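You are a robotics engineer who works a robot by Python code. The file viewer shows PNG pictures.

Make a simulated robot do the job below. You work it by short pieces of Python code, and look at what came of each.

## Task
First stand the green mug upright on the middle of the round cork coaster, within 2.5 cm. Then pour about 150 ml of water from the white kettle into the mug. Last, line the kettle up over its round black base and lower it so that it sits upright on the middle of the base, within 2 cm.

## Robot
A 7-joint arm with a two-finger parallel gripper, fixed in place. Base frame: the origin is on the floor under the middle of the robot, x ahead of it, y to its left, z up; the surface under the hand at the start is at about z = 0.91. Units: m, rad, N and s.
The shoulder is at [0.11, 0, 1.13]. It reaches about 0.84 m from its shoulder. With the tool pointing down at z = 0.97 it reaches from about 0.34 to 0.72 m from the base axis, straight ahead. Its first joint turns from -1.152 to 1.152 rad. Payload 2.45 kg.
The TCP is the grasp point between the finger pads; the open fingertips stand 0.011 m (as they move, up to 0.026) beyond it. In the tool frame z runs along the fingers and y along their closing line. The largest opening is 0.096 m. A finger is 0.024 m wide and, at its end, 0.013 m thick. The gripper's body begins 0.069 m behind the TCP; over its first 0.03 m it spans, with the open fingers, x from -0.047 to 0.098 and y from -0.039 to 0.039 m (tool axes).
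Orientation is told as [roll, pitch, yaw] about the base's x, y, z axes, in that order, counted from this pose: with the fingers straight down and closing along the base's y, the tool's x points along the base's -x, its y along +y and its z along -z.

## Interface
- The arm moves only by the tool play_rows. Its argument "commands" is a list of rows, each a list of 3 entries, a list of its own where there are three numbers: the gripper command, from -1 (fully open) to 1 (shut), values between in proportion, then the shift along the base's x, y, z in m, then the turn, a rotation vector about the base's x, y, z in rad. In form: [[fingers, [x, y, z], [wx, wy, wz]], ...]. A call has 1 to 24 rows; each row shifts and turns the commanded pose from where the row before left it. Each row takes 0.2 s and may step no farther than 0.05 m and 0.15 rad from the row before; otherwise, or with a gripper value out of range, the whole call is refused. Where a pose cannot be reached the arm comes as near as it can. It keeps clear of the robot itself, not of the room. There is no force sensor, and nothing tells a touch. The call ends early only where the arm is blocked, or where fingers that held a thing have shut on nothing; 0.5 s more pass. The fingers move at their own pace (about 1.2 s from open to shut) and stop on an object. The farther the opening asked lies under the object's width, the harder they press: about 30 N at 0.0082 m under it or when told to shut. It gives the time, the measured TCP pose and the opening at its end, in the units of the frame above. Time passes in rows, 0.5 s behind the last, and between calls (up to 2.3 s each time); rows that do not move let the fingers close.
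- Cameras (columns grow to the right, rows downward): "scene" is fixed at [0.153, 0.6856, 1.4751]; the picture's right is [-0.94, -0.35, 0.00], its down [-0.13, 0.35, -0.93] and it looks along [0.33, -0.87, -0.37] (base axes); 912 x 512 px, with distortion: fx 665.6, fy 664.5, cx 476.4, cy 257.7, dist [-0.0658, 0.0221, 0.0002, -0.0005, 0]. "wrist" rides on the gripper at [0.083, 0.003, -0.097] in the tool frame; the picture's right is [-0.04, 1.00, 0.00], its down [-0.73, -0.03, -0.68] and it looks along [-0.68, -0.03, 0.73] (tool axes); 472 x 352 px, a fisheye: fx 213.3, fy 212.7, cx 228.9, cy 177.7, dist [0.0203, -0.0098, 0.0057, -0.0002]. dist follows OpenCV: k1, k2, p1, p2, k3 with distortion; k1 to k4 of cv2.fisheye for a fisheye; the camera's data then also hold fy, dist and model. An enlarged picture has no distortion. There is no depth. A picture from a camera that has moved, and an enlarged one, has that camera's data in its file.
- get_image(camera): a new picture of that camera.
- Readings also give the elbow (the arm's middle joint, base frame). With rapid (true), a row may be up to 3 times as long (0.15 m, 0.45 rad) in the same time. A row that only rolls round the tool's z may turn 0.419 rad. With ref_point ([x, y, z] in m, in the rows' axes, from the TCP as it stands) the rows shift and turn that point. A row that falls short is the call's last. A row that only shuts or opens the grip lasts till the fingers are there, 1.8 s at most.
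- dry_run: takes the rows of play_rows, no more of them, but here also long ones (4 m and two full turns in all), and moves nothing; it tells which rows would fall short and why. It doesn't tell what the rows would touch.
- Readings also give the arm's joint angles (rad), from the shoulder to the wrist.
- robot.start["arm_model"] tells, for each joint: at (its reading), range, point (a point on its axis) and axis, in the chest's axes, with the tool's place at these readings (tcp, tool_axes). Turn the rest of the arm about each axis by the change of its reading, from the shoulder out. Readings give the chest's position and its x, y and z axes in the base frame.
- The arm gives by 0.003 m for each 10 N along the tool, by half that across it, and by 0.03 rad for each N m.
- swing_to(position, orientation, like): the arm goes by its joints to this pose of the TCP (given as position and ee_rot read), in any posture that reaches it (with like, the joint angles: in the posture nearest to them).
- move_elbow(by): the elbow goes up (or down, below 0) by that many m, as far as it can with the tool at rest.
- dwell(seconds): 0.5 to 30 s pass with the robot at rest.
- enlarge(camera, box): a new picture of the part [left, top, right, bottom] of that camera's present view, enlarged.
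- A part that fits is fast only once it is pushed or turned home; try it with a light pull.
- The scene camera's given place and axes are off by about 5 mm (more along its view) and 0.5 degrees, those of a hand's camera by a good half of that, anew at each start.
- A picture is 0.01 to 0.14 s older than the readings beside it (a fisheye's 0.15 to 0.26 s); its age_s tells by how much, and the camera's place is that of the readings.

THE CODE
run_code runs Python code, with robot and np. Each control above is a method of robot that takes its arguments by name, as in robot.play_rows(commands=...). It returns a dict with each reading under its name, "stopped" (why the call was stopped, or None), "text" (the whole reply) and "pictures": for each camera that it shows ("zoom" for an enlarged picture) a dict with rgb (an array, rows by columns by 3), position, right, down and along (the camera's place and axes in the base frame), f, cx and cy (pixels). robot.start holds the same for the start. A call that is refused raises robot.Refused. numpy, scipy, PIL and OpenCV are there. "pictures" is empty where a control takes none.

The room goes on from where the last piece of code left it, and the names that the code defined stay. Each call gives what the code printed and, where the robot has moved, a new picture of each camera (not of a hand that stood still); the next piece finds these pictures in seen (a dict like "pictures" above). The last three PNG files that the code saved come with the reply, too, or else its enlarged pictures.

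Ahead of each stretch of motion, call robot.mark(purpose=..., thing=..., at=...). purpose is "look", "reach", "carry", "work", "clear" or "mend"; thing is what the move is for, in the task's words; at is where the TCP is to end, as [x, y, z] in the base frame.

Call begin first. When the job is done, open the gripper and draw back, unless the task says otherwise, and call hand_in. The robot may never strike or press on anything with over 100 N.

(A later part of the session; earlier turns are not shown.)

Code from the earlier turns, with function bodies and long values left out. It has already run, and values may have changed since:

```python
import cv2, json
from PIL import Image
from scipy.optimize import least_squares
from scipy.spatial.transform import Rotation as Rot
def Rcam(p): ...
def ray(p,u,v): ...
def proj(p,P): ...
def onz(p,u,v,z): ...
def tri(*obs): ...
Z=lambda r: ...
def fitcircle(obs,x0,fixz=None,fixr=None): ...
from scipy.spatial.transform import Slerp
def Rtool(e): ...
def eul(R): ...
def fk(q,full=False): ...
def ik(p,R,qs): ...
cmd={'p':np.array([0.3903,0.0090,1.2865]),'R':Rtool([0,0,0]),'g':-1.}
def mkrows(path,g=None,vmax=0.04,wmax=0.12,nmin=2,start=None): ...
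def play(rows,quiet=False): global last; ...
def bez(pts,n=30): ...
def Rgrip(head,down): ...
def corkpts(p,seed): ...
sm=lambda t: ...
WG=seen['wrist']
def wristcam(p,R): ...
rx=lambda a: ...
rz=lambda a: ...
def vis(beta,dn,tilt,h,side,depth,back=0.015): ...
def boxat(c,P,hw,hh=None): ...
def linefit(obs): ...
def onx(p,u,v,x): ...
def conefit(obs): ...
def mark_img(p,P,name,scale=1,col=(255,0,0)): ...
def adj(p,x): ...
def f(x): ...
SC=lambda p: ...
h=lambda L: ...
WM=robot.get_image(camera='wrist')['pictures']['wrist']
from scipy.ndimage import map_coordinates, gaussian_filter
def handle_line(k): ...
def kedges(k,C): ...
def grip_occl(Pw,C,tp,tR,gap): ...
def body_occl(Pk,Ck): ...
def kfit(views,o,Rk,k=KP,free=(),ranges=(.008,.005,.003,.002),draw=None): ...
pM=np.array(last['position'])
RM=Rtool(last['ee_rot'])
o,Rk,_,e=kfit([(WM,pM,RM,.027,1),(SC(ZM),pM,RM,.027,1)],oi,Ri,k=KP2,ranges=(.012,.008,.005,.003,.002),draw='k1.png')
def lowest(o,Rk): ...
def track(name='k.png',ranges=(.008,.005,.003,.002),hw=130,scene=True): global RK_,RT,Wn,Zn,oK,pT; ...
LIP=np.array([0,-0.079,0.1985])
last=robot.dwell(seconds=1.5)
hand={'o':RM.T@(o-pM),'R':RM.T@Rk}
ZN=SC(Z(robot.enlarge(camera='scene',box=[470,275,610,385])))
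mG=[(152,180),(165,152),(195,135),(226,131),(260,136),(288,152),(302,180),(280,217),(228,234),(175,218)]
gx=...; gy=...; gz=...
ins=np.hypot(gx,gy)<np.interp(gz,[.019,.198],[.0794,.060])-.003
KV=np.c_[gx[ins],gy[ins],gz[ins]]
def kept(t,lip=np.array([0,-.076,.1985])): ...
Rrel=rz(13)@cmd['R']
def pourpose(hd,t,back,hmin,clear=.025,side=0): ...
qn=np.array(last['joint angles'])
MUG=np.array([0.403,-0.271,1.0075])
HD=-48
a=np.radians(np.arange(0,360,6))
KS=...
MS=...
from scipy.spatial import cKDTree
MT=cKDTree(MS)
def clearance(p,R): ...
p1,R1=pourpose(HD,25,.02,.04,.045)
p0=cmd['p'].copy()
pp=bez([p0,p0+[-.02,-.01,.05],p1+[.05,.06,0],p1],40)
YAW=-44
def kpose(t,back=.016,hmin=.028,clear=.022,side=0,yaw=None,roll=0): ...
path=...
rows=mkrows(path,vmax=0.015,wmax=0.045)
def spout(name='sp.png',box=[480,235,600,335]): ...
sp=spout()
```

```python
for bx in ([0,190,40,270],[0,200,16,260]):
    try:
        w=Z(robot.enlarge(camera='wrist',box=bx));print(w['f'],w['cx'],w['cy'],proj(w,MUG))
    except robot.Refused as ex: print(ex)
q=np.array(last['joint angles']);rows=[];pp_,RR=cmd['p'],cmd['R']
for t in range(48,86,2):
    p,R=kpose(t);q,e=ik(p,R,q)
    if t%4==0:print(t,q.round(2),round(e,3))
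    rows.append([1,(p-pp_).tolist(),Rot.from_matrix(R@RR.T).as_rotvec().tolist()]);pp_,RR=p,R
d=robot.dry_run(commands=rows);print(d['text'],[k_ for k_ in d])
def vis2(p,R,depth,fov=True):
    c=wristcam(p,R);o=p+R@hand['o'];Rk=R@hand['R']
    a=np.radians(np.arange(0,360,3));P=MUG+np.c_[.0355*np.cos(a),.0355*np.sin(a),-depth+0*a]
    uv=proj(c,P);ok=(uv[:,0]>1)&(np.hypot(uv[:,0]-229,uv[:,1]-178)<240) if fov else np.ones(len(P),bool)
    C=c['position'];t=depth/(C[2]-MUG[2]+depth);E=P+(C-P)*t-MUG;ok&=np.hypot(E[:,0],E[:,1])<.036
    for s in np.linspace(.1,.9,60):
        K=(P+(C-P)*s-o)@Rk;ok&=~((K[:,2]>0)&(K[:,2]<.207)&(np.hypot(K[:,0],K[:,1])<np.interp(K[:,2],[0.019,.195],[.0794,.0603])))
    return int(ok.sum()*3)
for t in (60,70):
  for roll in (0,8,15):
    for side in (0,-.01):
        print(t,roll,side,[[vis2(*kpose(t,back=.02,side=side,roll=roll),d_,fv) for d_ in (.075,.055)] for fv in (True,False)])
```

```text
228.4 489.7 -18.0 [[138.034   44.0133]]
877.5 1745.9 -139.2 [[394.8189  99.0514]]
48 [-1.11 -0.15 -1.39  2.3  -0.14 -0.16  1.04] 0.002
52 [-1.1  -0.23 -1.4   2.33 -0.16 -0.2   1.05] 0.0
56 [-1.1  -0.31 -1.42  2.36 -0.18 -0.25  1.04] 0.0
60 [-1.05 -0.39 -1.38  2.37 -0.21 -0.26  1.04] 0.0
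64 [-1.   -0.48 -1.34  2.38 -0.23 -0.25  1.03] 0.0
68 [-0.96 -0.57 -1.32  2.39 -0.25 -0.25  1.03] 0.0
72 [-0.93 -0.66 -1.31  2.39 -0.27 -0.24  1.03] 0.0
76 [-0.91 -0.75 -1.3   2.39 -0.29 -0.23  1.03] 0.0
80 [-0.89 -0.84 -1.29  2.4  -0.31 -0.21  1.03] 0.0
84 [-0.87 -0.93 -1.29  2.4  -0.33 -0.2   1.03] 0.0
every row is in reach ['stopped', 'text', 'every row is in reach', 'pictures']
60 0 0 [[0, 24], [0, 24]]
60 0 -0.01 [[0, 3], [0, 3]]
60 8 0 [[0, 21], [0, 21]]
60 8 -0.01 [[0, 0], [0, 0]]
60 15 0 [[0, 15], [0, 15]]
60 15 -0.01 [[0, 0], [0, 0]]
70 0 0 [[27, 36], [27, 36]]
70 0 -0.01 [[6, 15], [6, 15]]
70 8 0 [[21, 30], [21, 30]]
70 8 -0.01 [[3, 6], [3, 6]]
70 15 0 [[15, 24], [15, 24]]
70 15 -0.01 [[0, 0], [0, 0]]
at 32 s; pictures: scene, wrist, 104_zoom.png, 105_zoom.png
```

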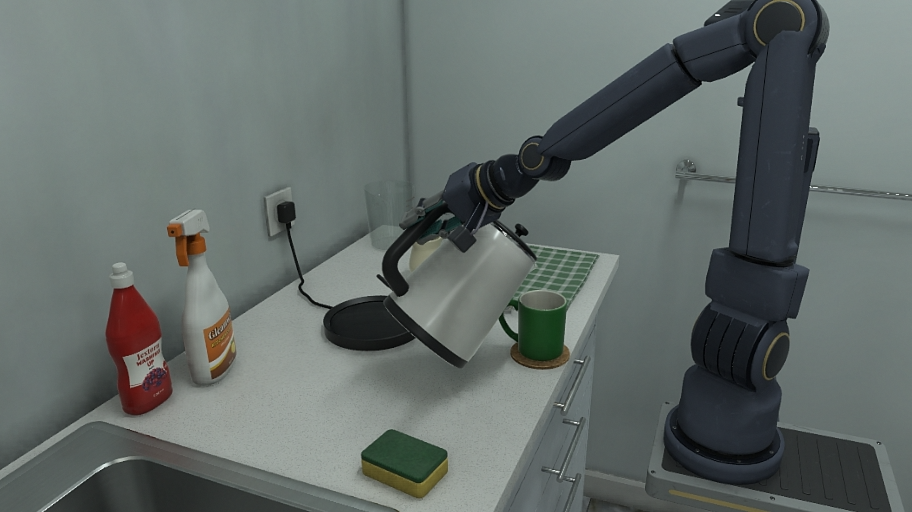

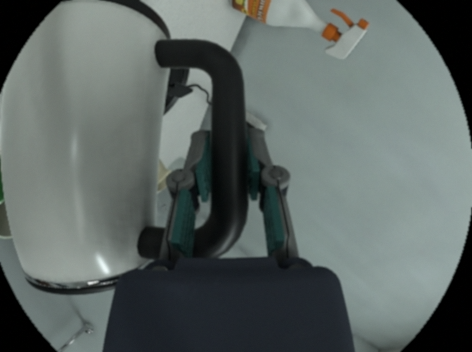

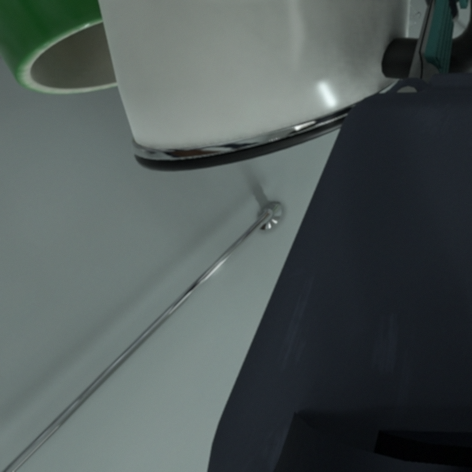

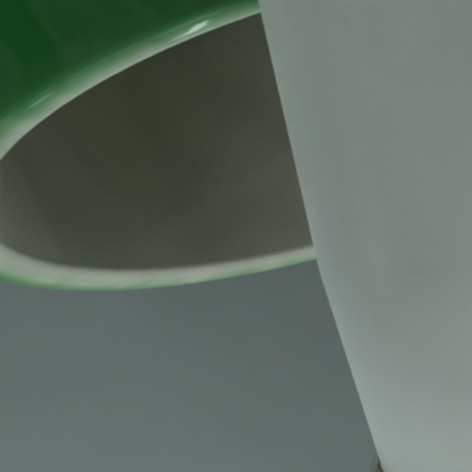

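```python
PK=dict(back=.017,hmin=.034,side=.004)
def both(name):
    global Sp,Wp
    Sp=SC(Z(robot.enlarge(camera='scene',box=[480,250,600,330])))
    Wp=Z(robot.enlarge(camera='wrist',box=WBOX))
    Image.fromarray(np.hstack([Sp['rgb'][:472,200:760],Wp['rgb']])).save(name)
WBOX=[0,190,20,260]
path=[kpose(46.1+(55-46.1)*s_,clear=.028-.004*s_,**{**PK,'side':.004*s_}) for s_ in np.linspace(0,1,11)[1:]]
rows=mkrows(path,vmax=0.012,wmax=0.035);print(len(rows),robot.dry_run(commands=rows)['text'])
robot.mark(purpose='work',thing='white kettle',at=path[-1][0].tolist())
r=play(rows);tilt=55
track();both('b.png')
```

```text
7 every row is in reach
t 34.3 pos [0.5339, -0.1385, 1.1735] rot [1.074, -0.319, -1.511] gap 0.0228 q [-1.087, -0.223, -1.436, 2.335, -0.443, -0.244, 1.339] | cmd [ 0.5345 -0.1374  1.1728] [ 1.0767 -0.3207 -1.5106]
kettle [ 0.5616 -0.113   0.9941] tilt,side,yaw [ 54.7   0.6 -44.5] lowest [ 0.5295 -0.1446  0.9305] lip [ 0.4164 -0.2615  1.0443] (0.00015580177736994398, [62, 88])
  grip pt [-0.0003  0.1245  0.1307] change in hand [-0.2 -0.1 -0.6] gap 0.0228
at 34 s; pictures: scene, wrist, k.png, b.png
```

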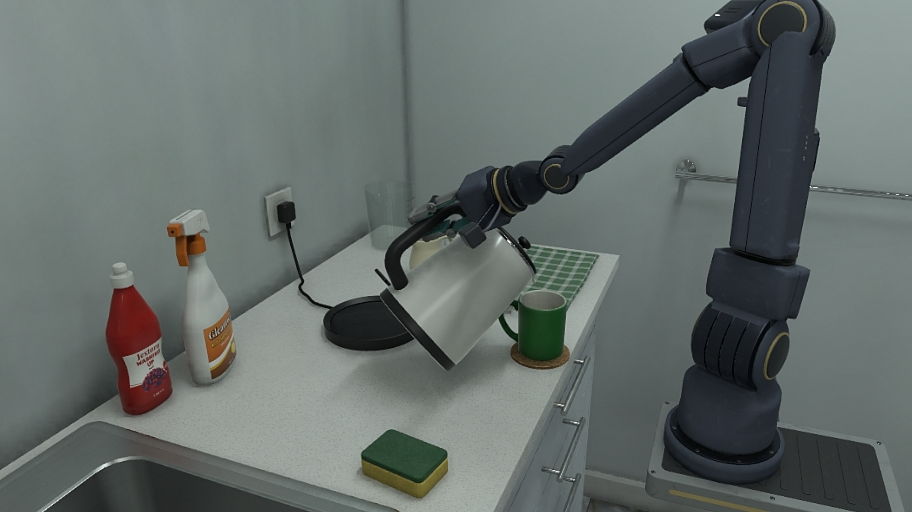

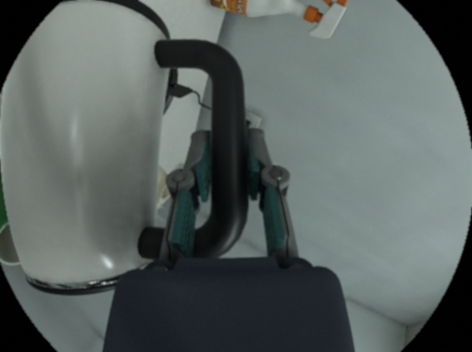

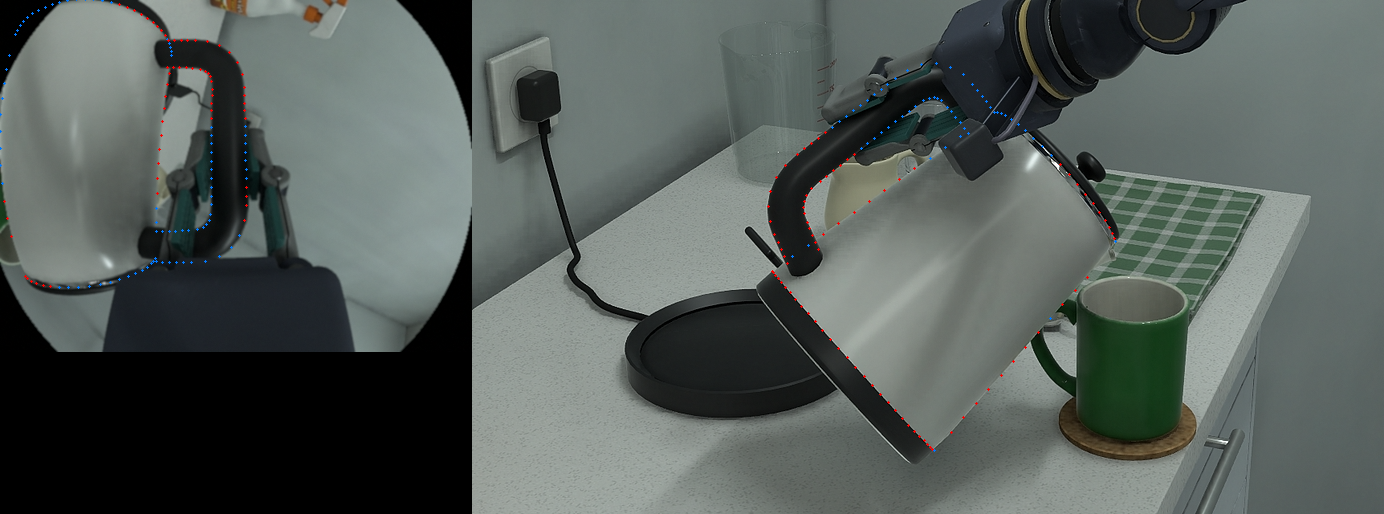

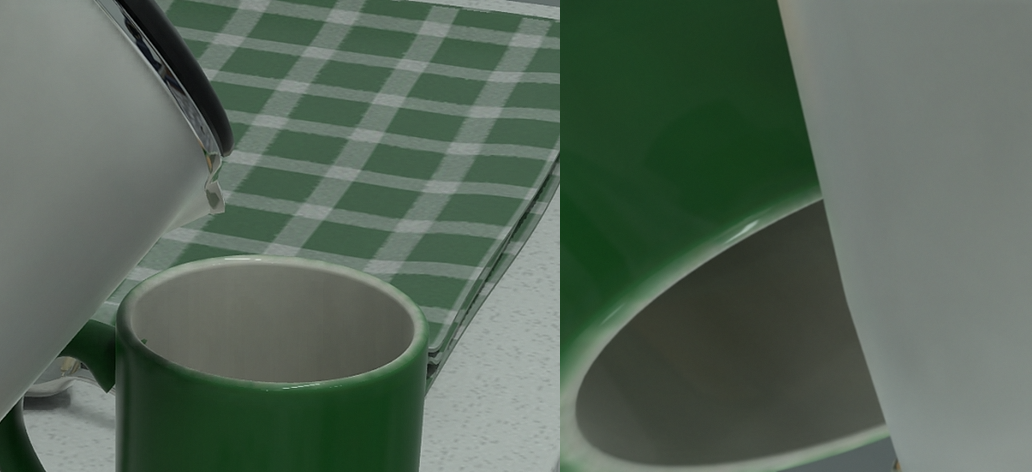

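```python
WBOX=[2,222,32,280]
PK=dict(back=.016,hmin=.036,side=.004)
def strip(p):
    g=np.log(p['rgb'][235:370,370:560].astype(float).mean(2)+10);return gaussian_filter(g,1.5)-gaussian_filter(g,12)
ref=strip(Sp);log=[]
def score(): 
    d=abs(strip(Sp)-ref);return round(float(np.percentile(d,99.5)),3)
def tiltto(t,n=2,**kw):
    global tilt
    path=[kpose(tilt+(t-tilt)*s_,**{**PK,**kw}) for s_ in np.linspace(0,1,n+1)[1:]]
    rows=[];pp_,RR=cmd['p'],cmd['R']
    for p,R in path: rows.append([1,(p-pp_).tolist(),Rot.from_matrix(R@RR.T).as_rotvec().tolist()]);pp_,RR=p,R
    tilt=t;return play(rows,quiet=True)
def mtilt(): return Rot.from_matrix(Rtool(last['ee_rot'])@hand['R']).as_euler('xyz',degrees=True)[0]
robot.mark(purpose='work',thing='white kettle',at=kpose(70,**PK)[0].tolist())
for i,t in enumerate((57.5,60,62.5)):
    r=tiltto(t);both(f'b{i}.png');sc_=score();log.append((r['time'],t,mtilt(),Sp,Wp))
    print(r['time'],t,round(mtilt(),2),sc_,r['joint angles'],np.array(r['position'])-cmd['p'])
    if sc_>0.05 or r['stopped']:break
```

```text
35.7 57.5 57.46 0.016 [-1.028, -0.288, -1.391, 2.351, -0.461, -0.264, 1.319] [ 0.0003 -0.0019  0.0005]
36.6 60 59.89 0.025 [-0.983, -0.332, -1.361, 2.354, -0.51, -0.267, 1.36] [ 0.0005 -0.0033  0.0001]
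37.5 62.5 62.24 0.024 [-0.96, -0.382, -1.344, 2.358, -0.518, -0.267, 1.356] [ 0.0008 -0.001  -0.0007]
at 38 s; pictures: scene, wrist, b0.png, b1.png, b2.png
```

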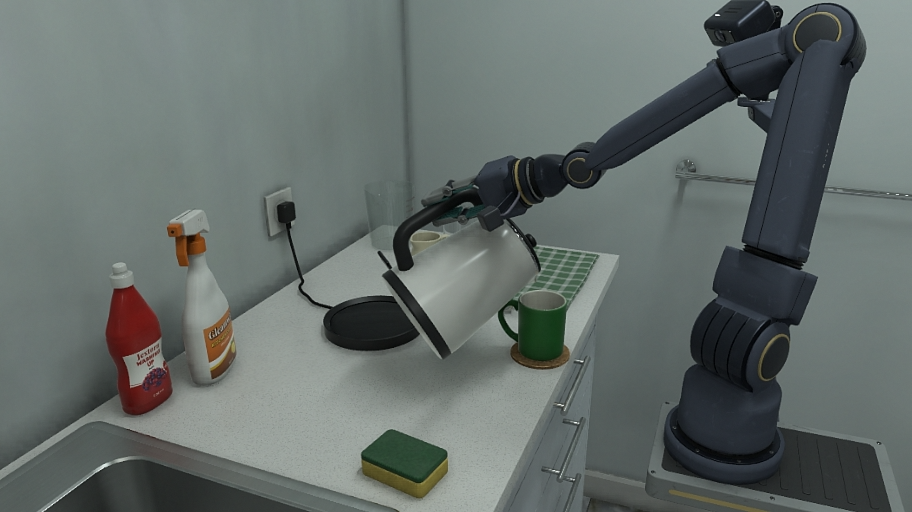

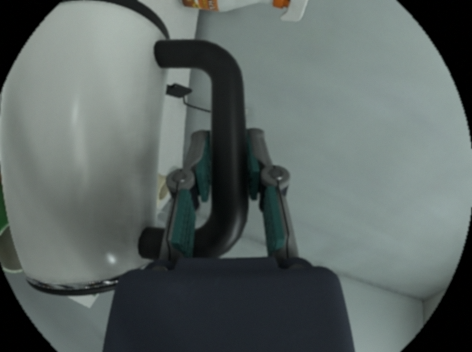

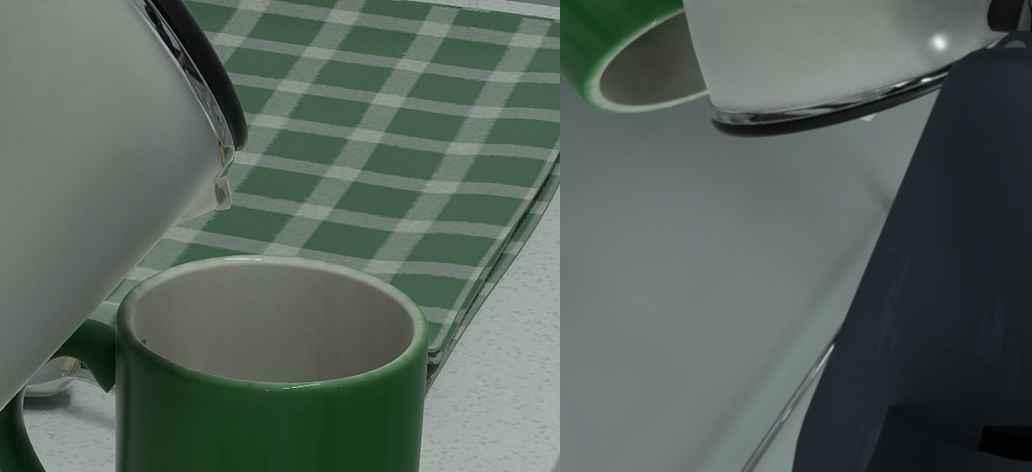

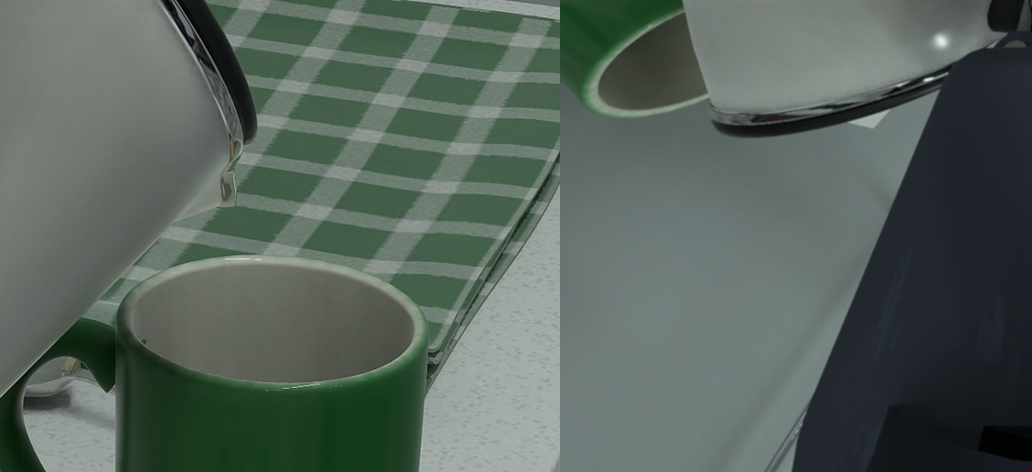

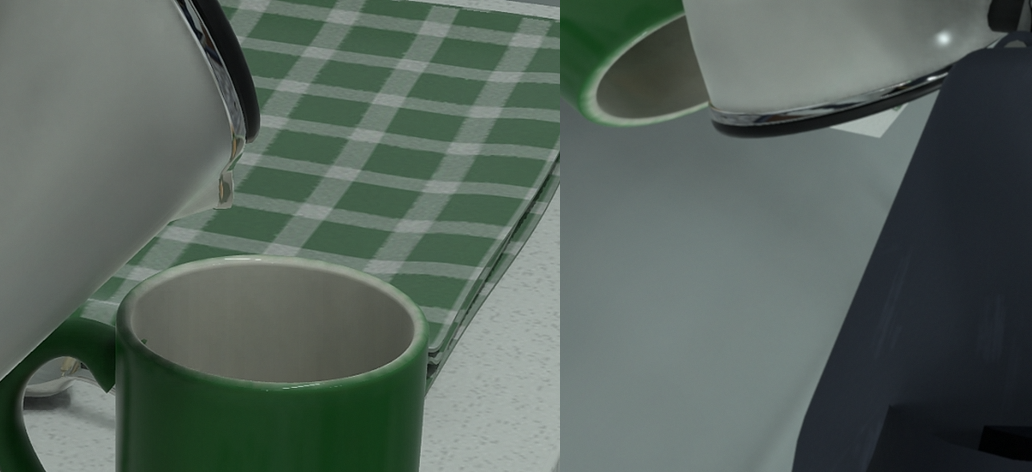

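```python
WBOX=[3,225,20,268]
both('b_ref.png');print(Wp['f'])
for i,t in enumerate((65,67.5,70,72.5)):
    r=tiltto(t);both(f'b{i}.png');sc_=score();log.append((r['time'],t,mtilt(),Sp,Wp))
    print(r['time'],t,round(mtilt(),2),sc_,r['joint angles'],np.array(r['position'])-cmd['p'])
    if sc_>0.045 or r['stopped']:break
```

```text
1102.0
40.4 65 65.04 0.016 [-0.939, -0.44, -1.33, 2.363, -0.529, -0.267, 1.354] [ 0.0002 -0.     -0.0005]
41.4 67.5 67.61 0.029 [-0.918, -0.497, -1.318, 2.368, -0.543, -0.264, 1.351] [ 0.0007 -0.001   0.0002]
42.4 70 69.9 0.04 [-0.902, -0.552, -1.309, 2.37, -0.555, -0.258, 1.349] [ 0.0004 -0.0003  0.0003]
43.7 72.5 72.52 0.053 [-0.897, -0.609, -1.311, 2.368, -0.571, -0.251, 1.347] [ 0.0007 -0.0007 -0.0015]
at 44 s; pictures: scene, wrist, b1.png, b2.png, b3.png
```

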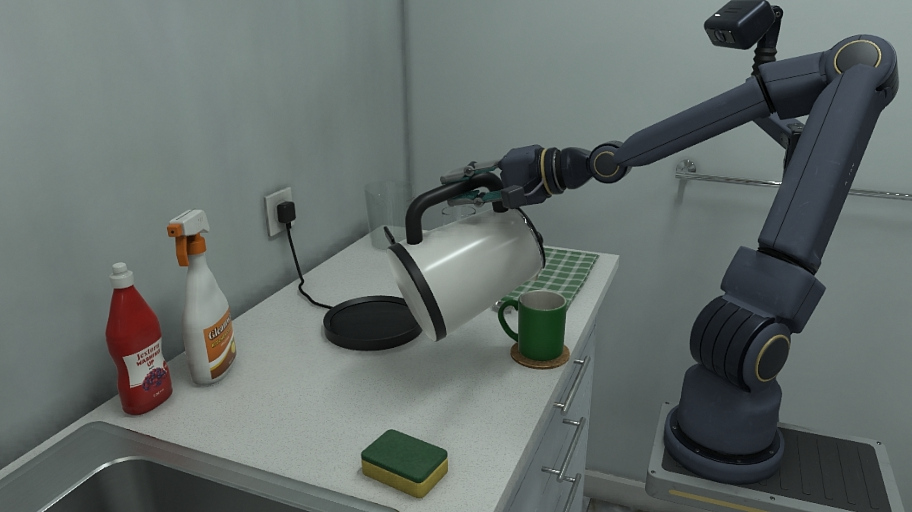

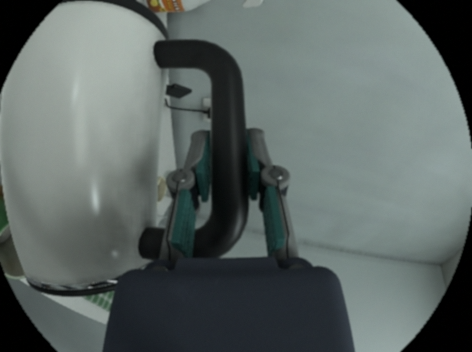

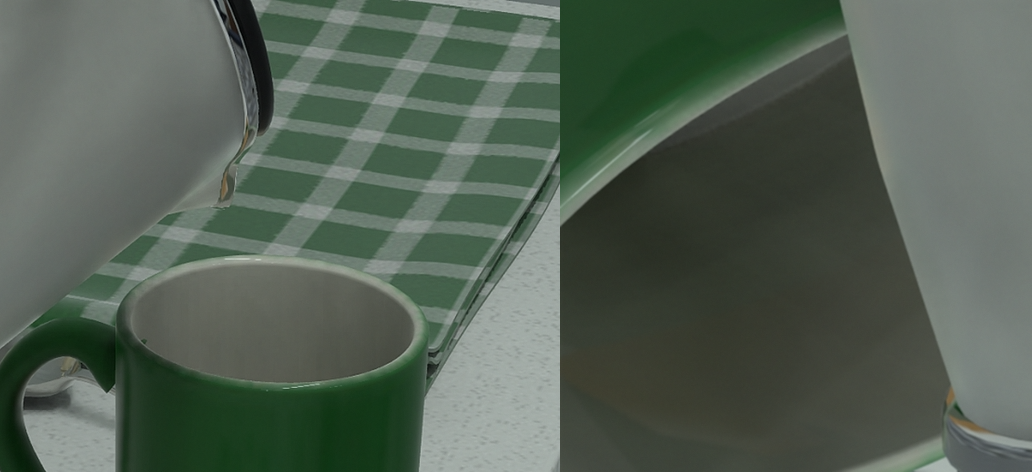

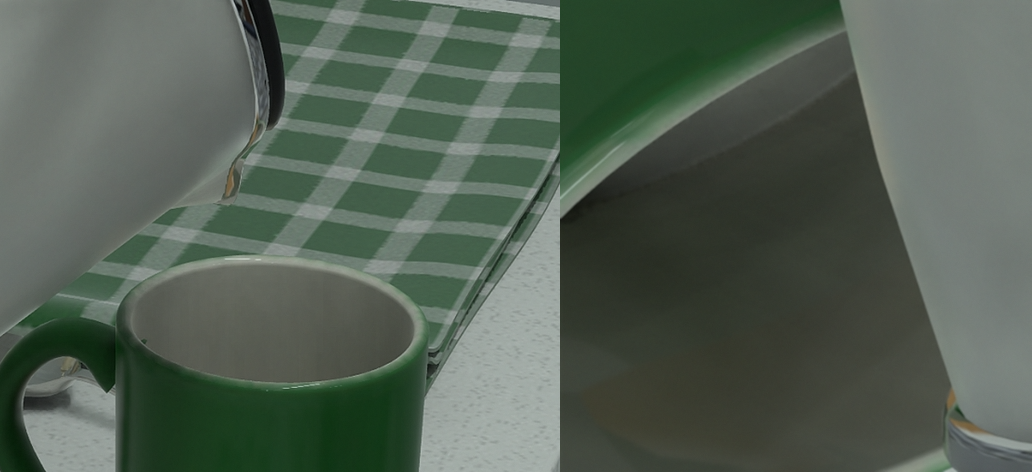

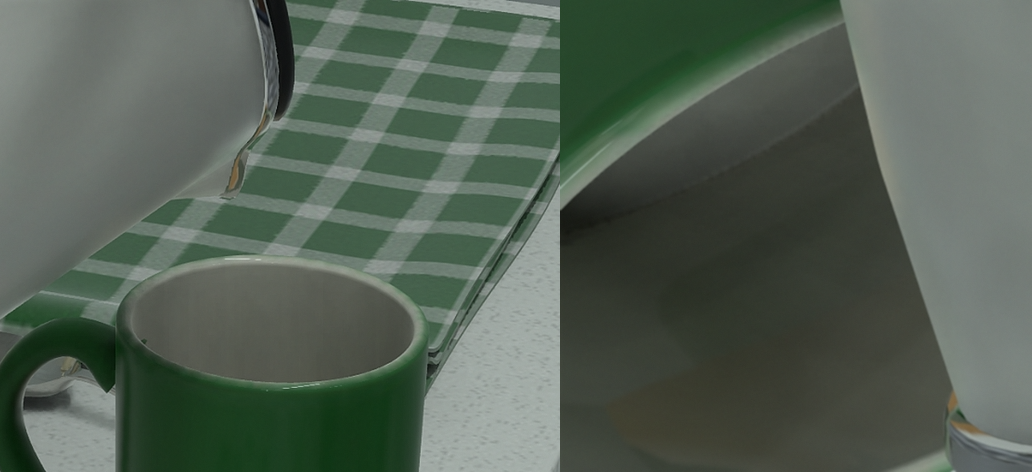

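```python
def rin(depth): return np.interp(depth,[0,.09],[.0362,.0348])
def wall_depth(p,u,v,M=None):
    M=MUG if M is None else M
    o,d=ray(p,u,v);dep=.05
    for _ in range(4):
        a=d[:2]@d[:2];b=2*d[:2]@(o-M)[:2];c=(o-M)[:2]@(o-M)[:2]-rin(dep)**2
        if b*b<4*a*c:return np.nan
        t=(-b+np.sqrt(b*b-4*a*c))/2/a;dep=M[2]-(o+t*d)[2]
    return round(float(dep),4)
print([wall_depth(Wp,u-560,v) for u,v in [(570,234),(640,208),(700,183),(770,146),(820,114),(856,88)]])
def ml(depth): 
    ds=np.linspace(depth,.088,50);return float(np.trapezoid(np.pi*rin(ds)**2,ds)*1e6)
print({d_:round(ml(d_)) for d_ in (.08,.07,.06,.055,.05,.045,.04)})
def overlay(p,name):
    im=np.clip((p['rgb'].astype(float)-20)*2.2,0,255).astype(np.uint8).copy();im0=im.copy();a=np.radians(np.arange(0,360,3))
    for d_,r_,col in ((0,.0362,(255,0,0)),(.05,rin(.05),(255,255,0)),(.088,rin(.088),(0,200,255))):
        for u,v in proj(p,MUG+np.c_[r_*np.cos(a),r_*np.sin(a),-d_+0*a]):
            if abs(u)<3000 and abs(v)<3000:cv2.circle(im,(int(u),int(v)),1,col,-1)
    Image.fromarray(np.hstack([im0,im])).save(name)
both('b.png');overlay(Wp,'ov.png');print(score())
h0=dict(hand);track();hand=h0
```

```text
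[0.0896, 0.0894, 0.0888, 0.0884, 0.088, 0.0873]
{0.08: 31, 0.07: 69, 0.06: 108, 0.055: 128, 0.05: 147, 0.045: 167, 0.04: 187}
0.052
kettle [ 0.5629 -0.1097  1.0594] tilt,side,yaw [ 72.1  -0.2 -43.3] lowest [ 0.5467 -0.1273  0.9851] lip [ 0.4167 -0.2648  1.045 ] (0.0001656392242452341, [54, 100])
  grip pt [0.0012 0.1226 0.1291] change in hand [-0.4  0.5  0. ] gap 0.0228
at 46 s; pictures: b.png, ov.png, k.png
```

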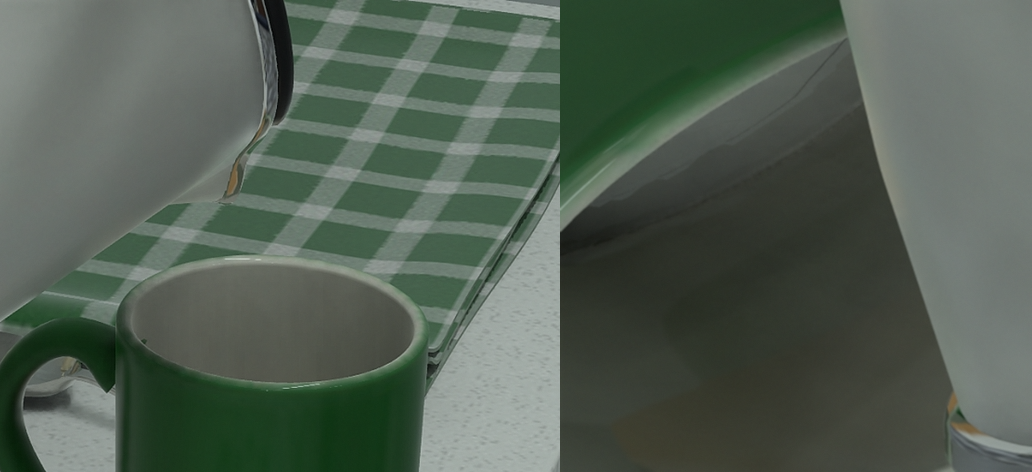

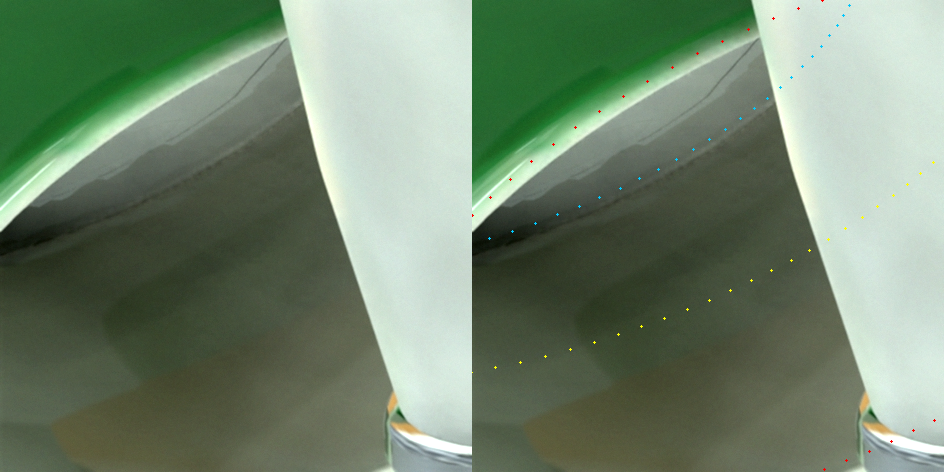

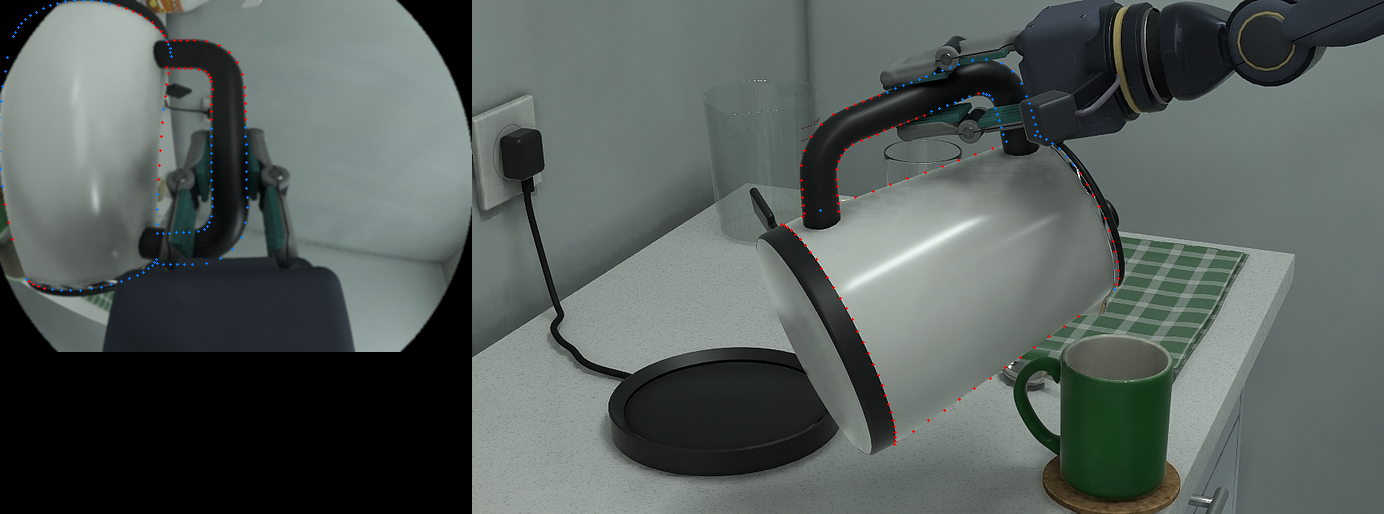

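```python
print({t:int(kept(t)) for t in np.arange(70,81,1.)})
def snap():
    global Sp,Wp
    Sp=SC(Z(robot.enlarge(camera='scene',box=[480,250,600,330])));Wp=Z(robot.enlarge(camera='wrist',box=WBOX))
    log.append((last['time'],tilt,mtilt(),Sp,Wp))
    im=np.clip((Wp['rgb'].astype(float)-20)*2.4,0,255).astype(np.uint8).copy();a=np.radians(np.arange(0,360,12))
    for d_,r_,col in ((0,.0362,(255,0,0)),(.049,rin(.05),(255,255,0)),(.088,rin(.088),(0,200,255))):
        for u,v in proj(Wp,MUG+np.c_[r_*np.cos(a),r_*np.sin(a),-d_+0*a]):
            if abs(u)<3000 and abs(v)<3000:cv2.circle(im,(int(u),int(v)),1,col,-1)
    print(last['time'],tilt,round(mtilt(),2),score())
    return np.hstack([im,Sp['rgb'][:472,200:760]])
robot.mark(purpose='work',thing='white kettle',at=kpose(75.5,**PK)[0].tolist())
PK['hmin']=.032
tiltto(75.5,n=3);Image.fromarray(snap()).save('s0.png')
last=robot.dwell(seconds=0.7);Image.fromarray(snap()).save('s1.png')
last=robot.dwell(seconds=0.7);Image.fromarray(snap()).save('s2.png')
```

```text
{np.float64(70.0): 417, np.float64(71.0): 382, np.float64(72.0): 348, np.float64(73.0): 315, np.float64(74.0): 283, np.float64(75.0): 253, np.float64(76.0): 224, np.float64(77.0): 196, np.float64(78.0): 170, np.float64(79.0): 145, np.float64(80.0): 122}
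47.6 75.5 75.28 0.249
48.6 75.5 75.35 0.173
49.5 75.5 75.35 0.129
at 50 s; pictures: scene, wrist, s0.png, s1.png, s2.png
```

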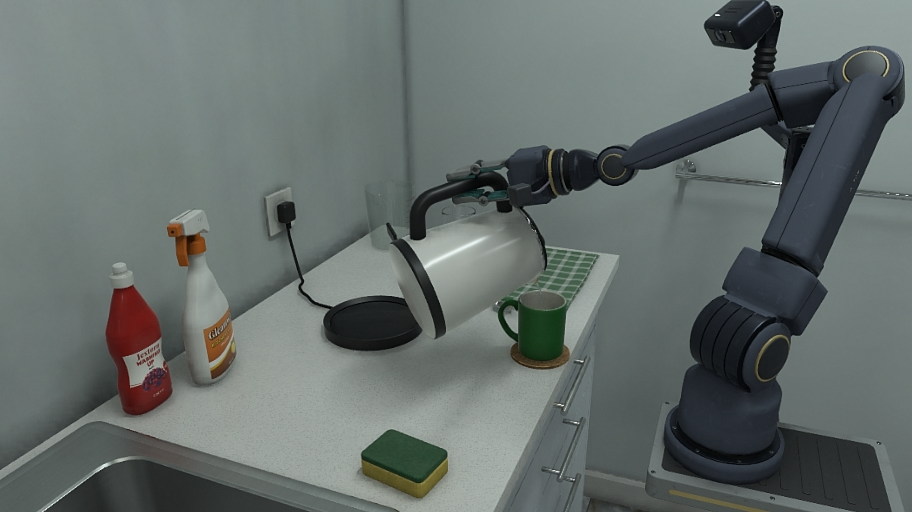

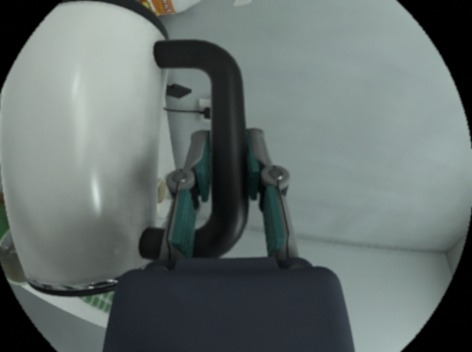

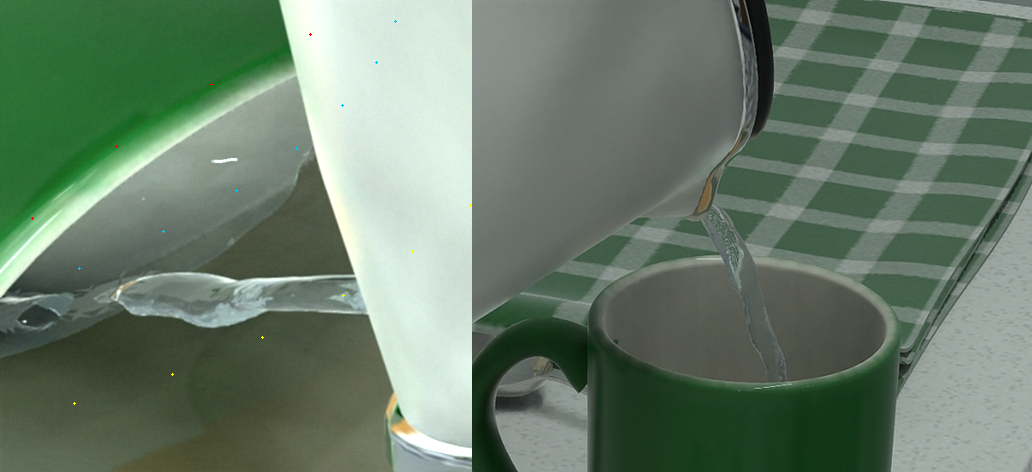

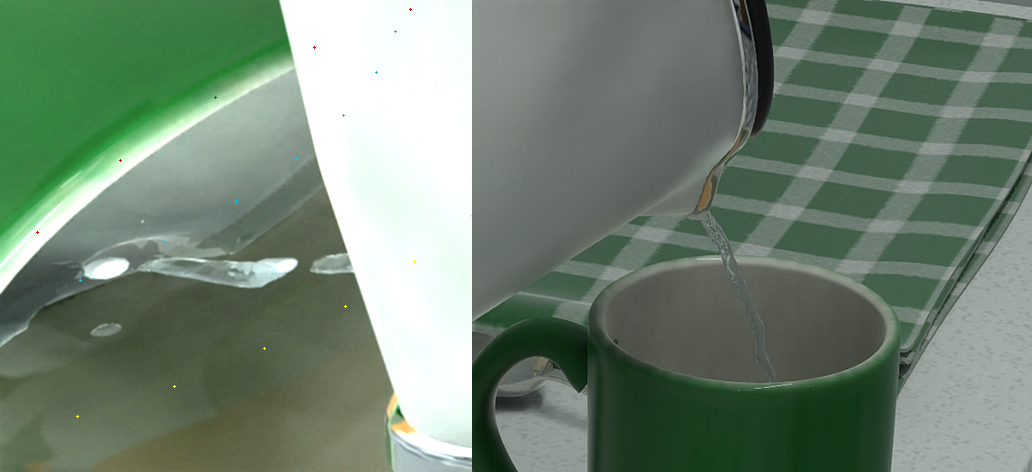

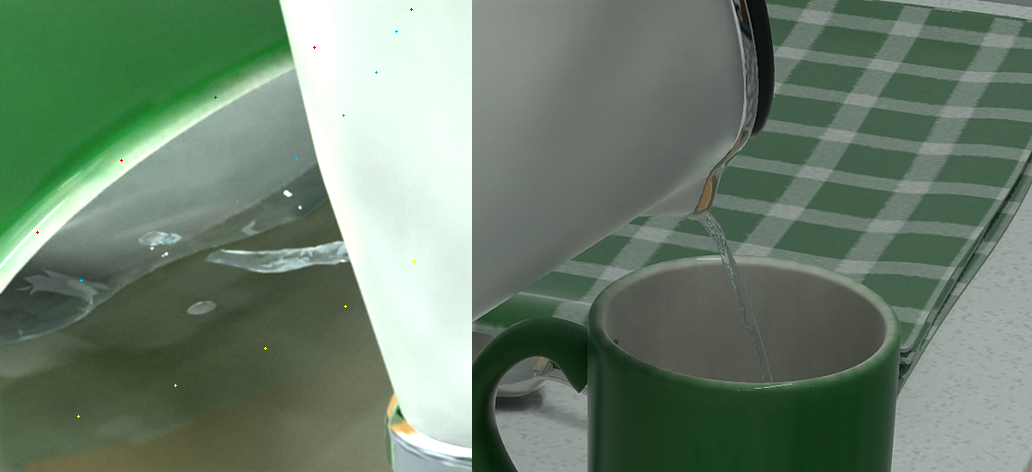

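```python
Image.fromarray(snap()).save('s0.png')
robot.mark(purpose='work',thing='white kettle',at=kpose(77.3,**PK)[0].tolist())
tiltto(77.3,n=2)
last=robot.dwell(seconds=0.7);Image.fromarray(snap()).save('s1.png')
last=robot.dwell(seconds=0.7);Image.fromarray(snap()).save('s2.png')
```

```text
49.5 75.5 75.35 0.113
53.9 77.3 77.26 0.205
54.9 77.3 77.38 0.191
at 55 s; pictures: scene, wrist, s0.png, s1.png, s2.png
```

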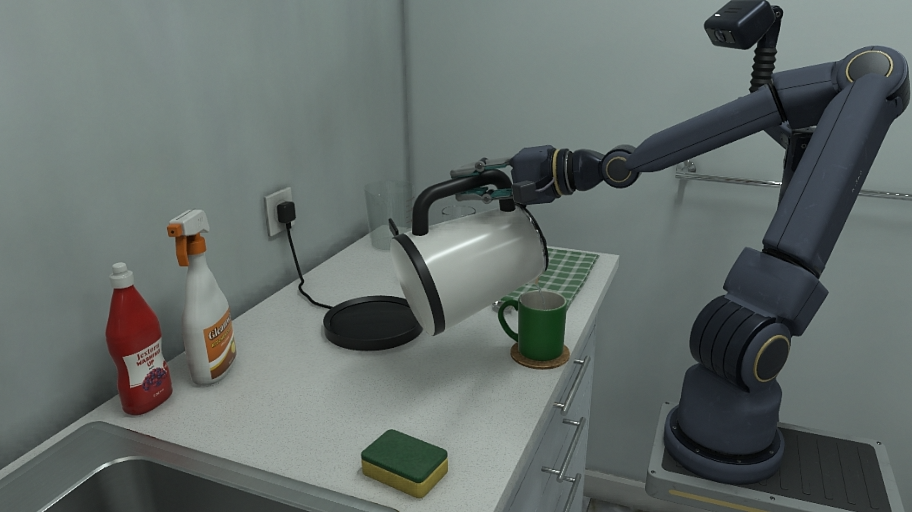

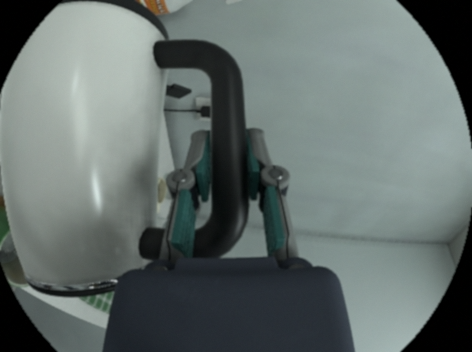

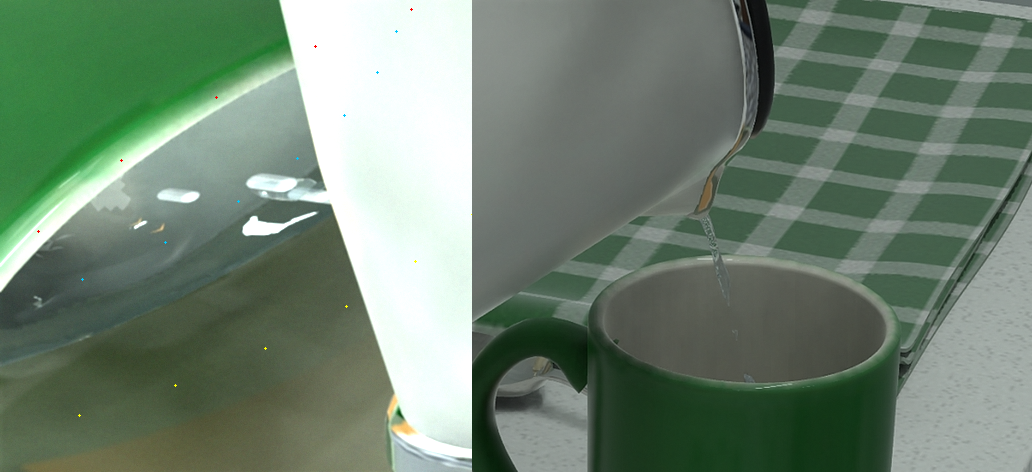

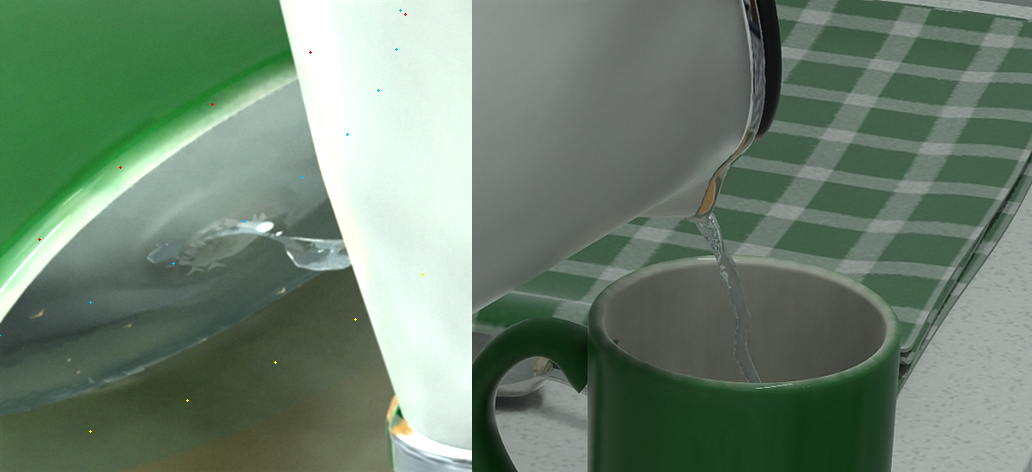

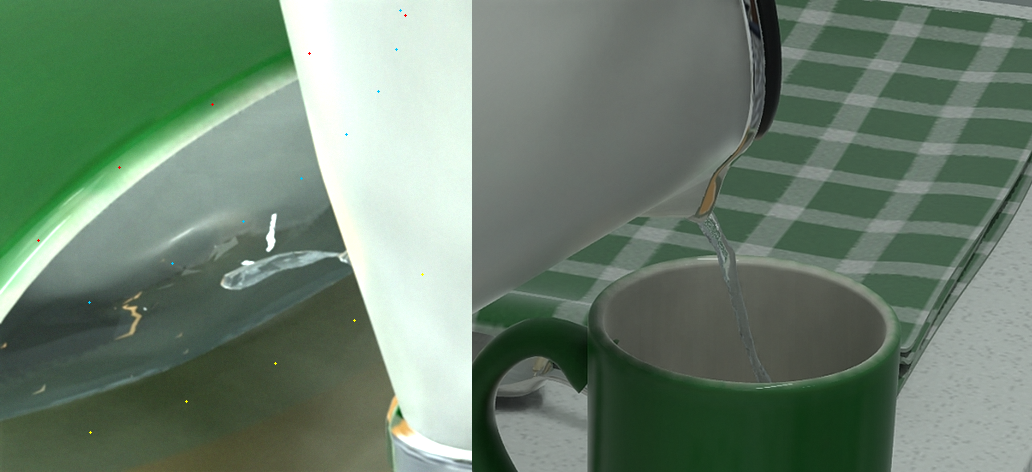

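```python
Image.fromarray(snap()).save('s0.png')
Wwide=Z(robot.enlarge(camera='wrist',box=[2,222,32,280]))
def circ(M,dep,r_,a): return M+np.c_[r_*np.cos(a),r_*np.sin(a),-dep+0*a]
def rimpts(p):
    g=gaussian_filter(p['rgb'].astype(float).mean(2),1.5);pr=proj(p,circ(MUG,0,.0362,np.radians(np.arange(0,360,1))));out=[]
    for u in range(15,270,20):
        c=pr[abs(pr[:,0]-u)<6];v0=int(c[:,1].min());vs=np.arange(max(2,v0-15),v0+45)
        out.append((u,int(vs[(g[vs-2,u]-g[vs+2,u]).argmax()])))
    return out
def mugcal(p):
    pts=rimpts(p)
    def f(x):
        M=MUG+x;return [ (np.hypot(*(onz(p,u,v,M[2]-.001)-M)[:2])-.0362)/.0002 for u,v in pts]+list(x/.002)
    s=least_squares(f,np.zeros(3),loss='soft_l1');return MUG+s.x
def levelscan(p,M,lo=.035,hi=.095,ch='blue'):
    im=p['rgb'].astype(float);g=gaussian_filter(np.log(im[...,2]+5)-(np.log(im[...,0]+5) if ch=='blue' else 0),1.5)
    a=np.radians(np.arange(0,360,1));away=MUG[:2]-p['position'][:2];a=a[np.cos(a)*away[0]+np.sin(a)*away[1]>0]
    ds=np.arange(lo,hi,.0002);val=[]
    for d_ in ds:
        uv=proj(p,circ(M,d_,rin(d_),a));uv=uv[(uv[:,0]>20)&(uv[:,0]<285)&(uv[:,1]<466)]
        s_=lambda dv:map_coordinates(g,[uv[:,1]+dv,uv[:,0]],order=1)
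        val.append((s_(-4)-s_(4)).mean() if len(uv) else 0)
    return round(float(ds[int(np.argmax(val))]),4)
dry=[l for l in log if l[1]==72.5][0][4];Md=mugcal(dry);print('dry',Md-MUG,rimpts(dry)[::4])
BOT=np.mean([wall_depth(dry,u-560,v,Md) for u,v in [(570,234),(640,208),(700,183),(770,146),(820,114),(856,88)]]);print('bottom depth',BOT)
def vol(d): 
    ds=np.linspace(d,BOT,50);return round(float(np.trapezoid(np.pi*(rin(ds)-.0002)**2,ds)*1e6))
for l in log[-7:]:
    M=mugcal(l[4]);d_=levelscan(l[4],M);print(l[0],l[1],M-MUG,d_,vol(d_))
Image.fromarray(np.clip((Wwide['rgb'][:200,:240].astype(float)-20)*2,0,255).astype(np.uint8)).resize((960,800),Image.BICUBIC).save('ww.png')
```

```text
54.9 77.3 77.38 0.145
dry [ 0.0012 -0.0008  0.0005] [(15, 195), (95, 130), (175, 78), (255, 36)]
bottom depth 0.08993333333333332
47.6 75.5 [-0.0029 -0.0034  0.0017] 0.0388 197
48.6 75.5 [-0.0005 -0.0015  0.0009] 0.041 188
49.5 75.5 [-0.0005 -0.0015  0.0009] 0.0414 187
49.5 75.5 [-0.0006 -0.0014  0.0008] 0.075 57
53.9 77.3 [-0.0008 -0.0024  0.001 ] 0.0684 82
54.9 77.3 [-0.0006 -0.0024  0.001 ] 0.0654 93
54.9 77.3 [-0.0006 -0.0025  0.0011] 0.0612 109
at 58 s; pictures: s0.png, ww.png
```

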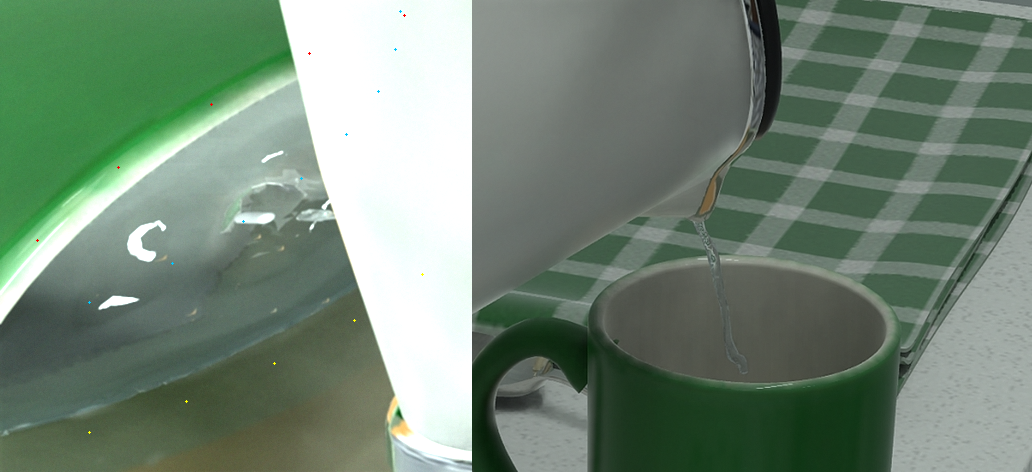

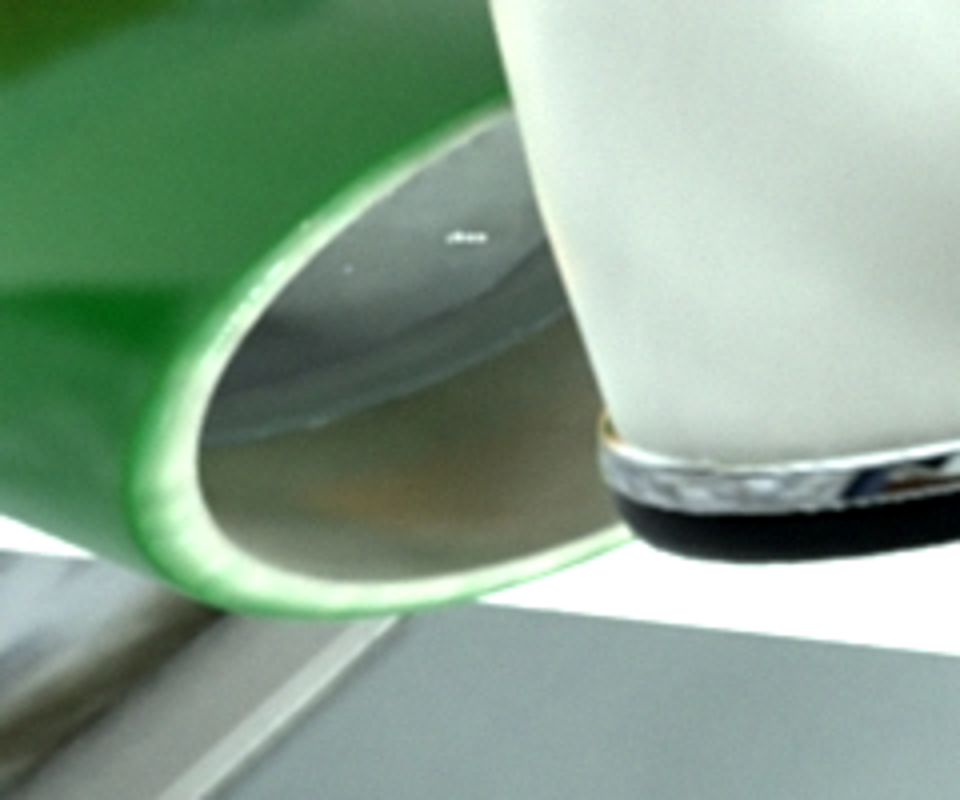

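```python
q4=lambda L:[((u+.5)/4-.5,(v+.5)/4-.5) for u,v in L]
rp=q4([(512,126),(400,178),(300,258),(230,350),(199,450),(215,530),(270,572),(350,583),(450,572),(540,549),(615,523)])
s=least_squares(lambda x:[(np.hypot(*(onz(Wwide,u,v,MUG[2]+x[2]-.001)-MUG-x)[:2])-.0362)/.0003 for u,v in rp]+list(x/.002),np.zeros(3))
dw=[wall_depth(Wwide,u,v,MUG+s.x) for u,v in q4([(300,432),(400,398),(480,362),(560,318)])];print(s.x,dw,vol(np.mean(dw)))
def level():
    im=snap();M=mugcal(Wp);d_=levelscan(Wp,M,.044,.066);print('   level',d_,vol(d_));return vol(d_),im
v,im=level();Image.fromarray(im).save('s0.png')
robot.mark(purpose='work',thing='white kettle',at=kpose(78.8,**PK)[0].tolist())
tiltto(78.8,n=2)
for i in range(8):
    v,im=level()
    if v>=144:break
    last=robot.dwell(seconds=0.5)
Image.fromarray(im).save('s1.png')
if v>=140:
    robot.mark(purpose='work',thing='white kettle',at=kpose(68,**PK)[0].tolist())
    tiltto(68,n=4,hmin=.038)
    v,im=level();Image.fromarray(im).save('s2.png')
```

```text
[-0.0012 -0.0034 -0.001 ] [0.06, 0.0601, 0.0601, 0.0596] 114
54.9 77.3 77.38 0.174
   level 0.0578 123
61.1 78.8 78.43 0.229
   level 0.057 126
61.7 78.8 78.8 0.177
   level 0.0552 133
62.3 78.8 78.8 0.155
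   level 0.0534 140
62.9 78.8 78.8 0.152
   level 0.051 149
64.2 68 68.45 0.037
   level 0.0524 144
at 64 s; pictures: scene, wrist, s0.png, s1.png, s2.png
```

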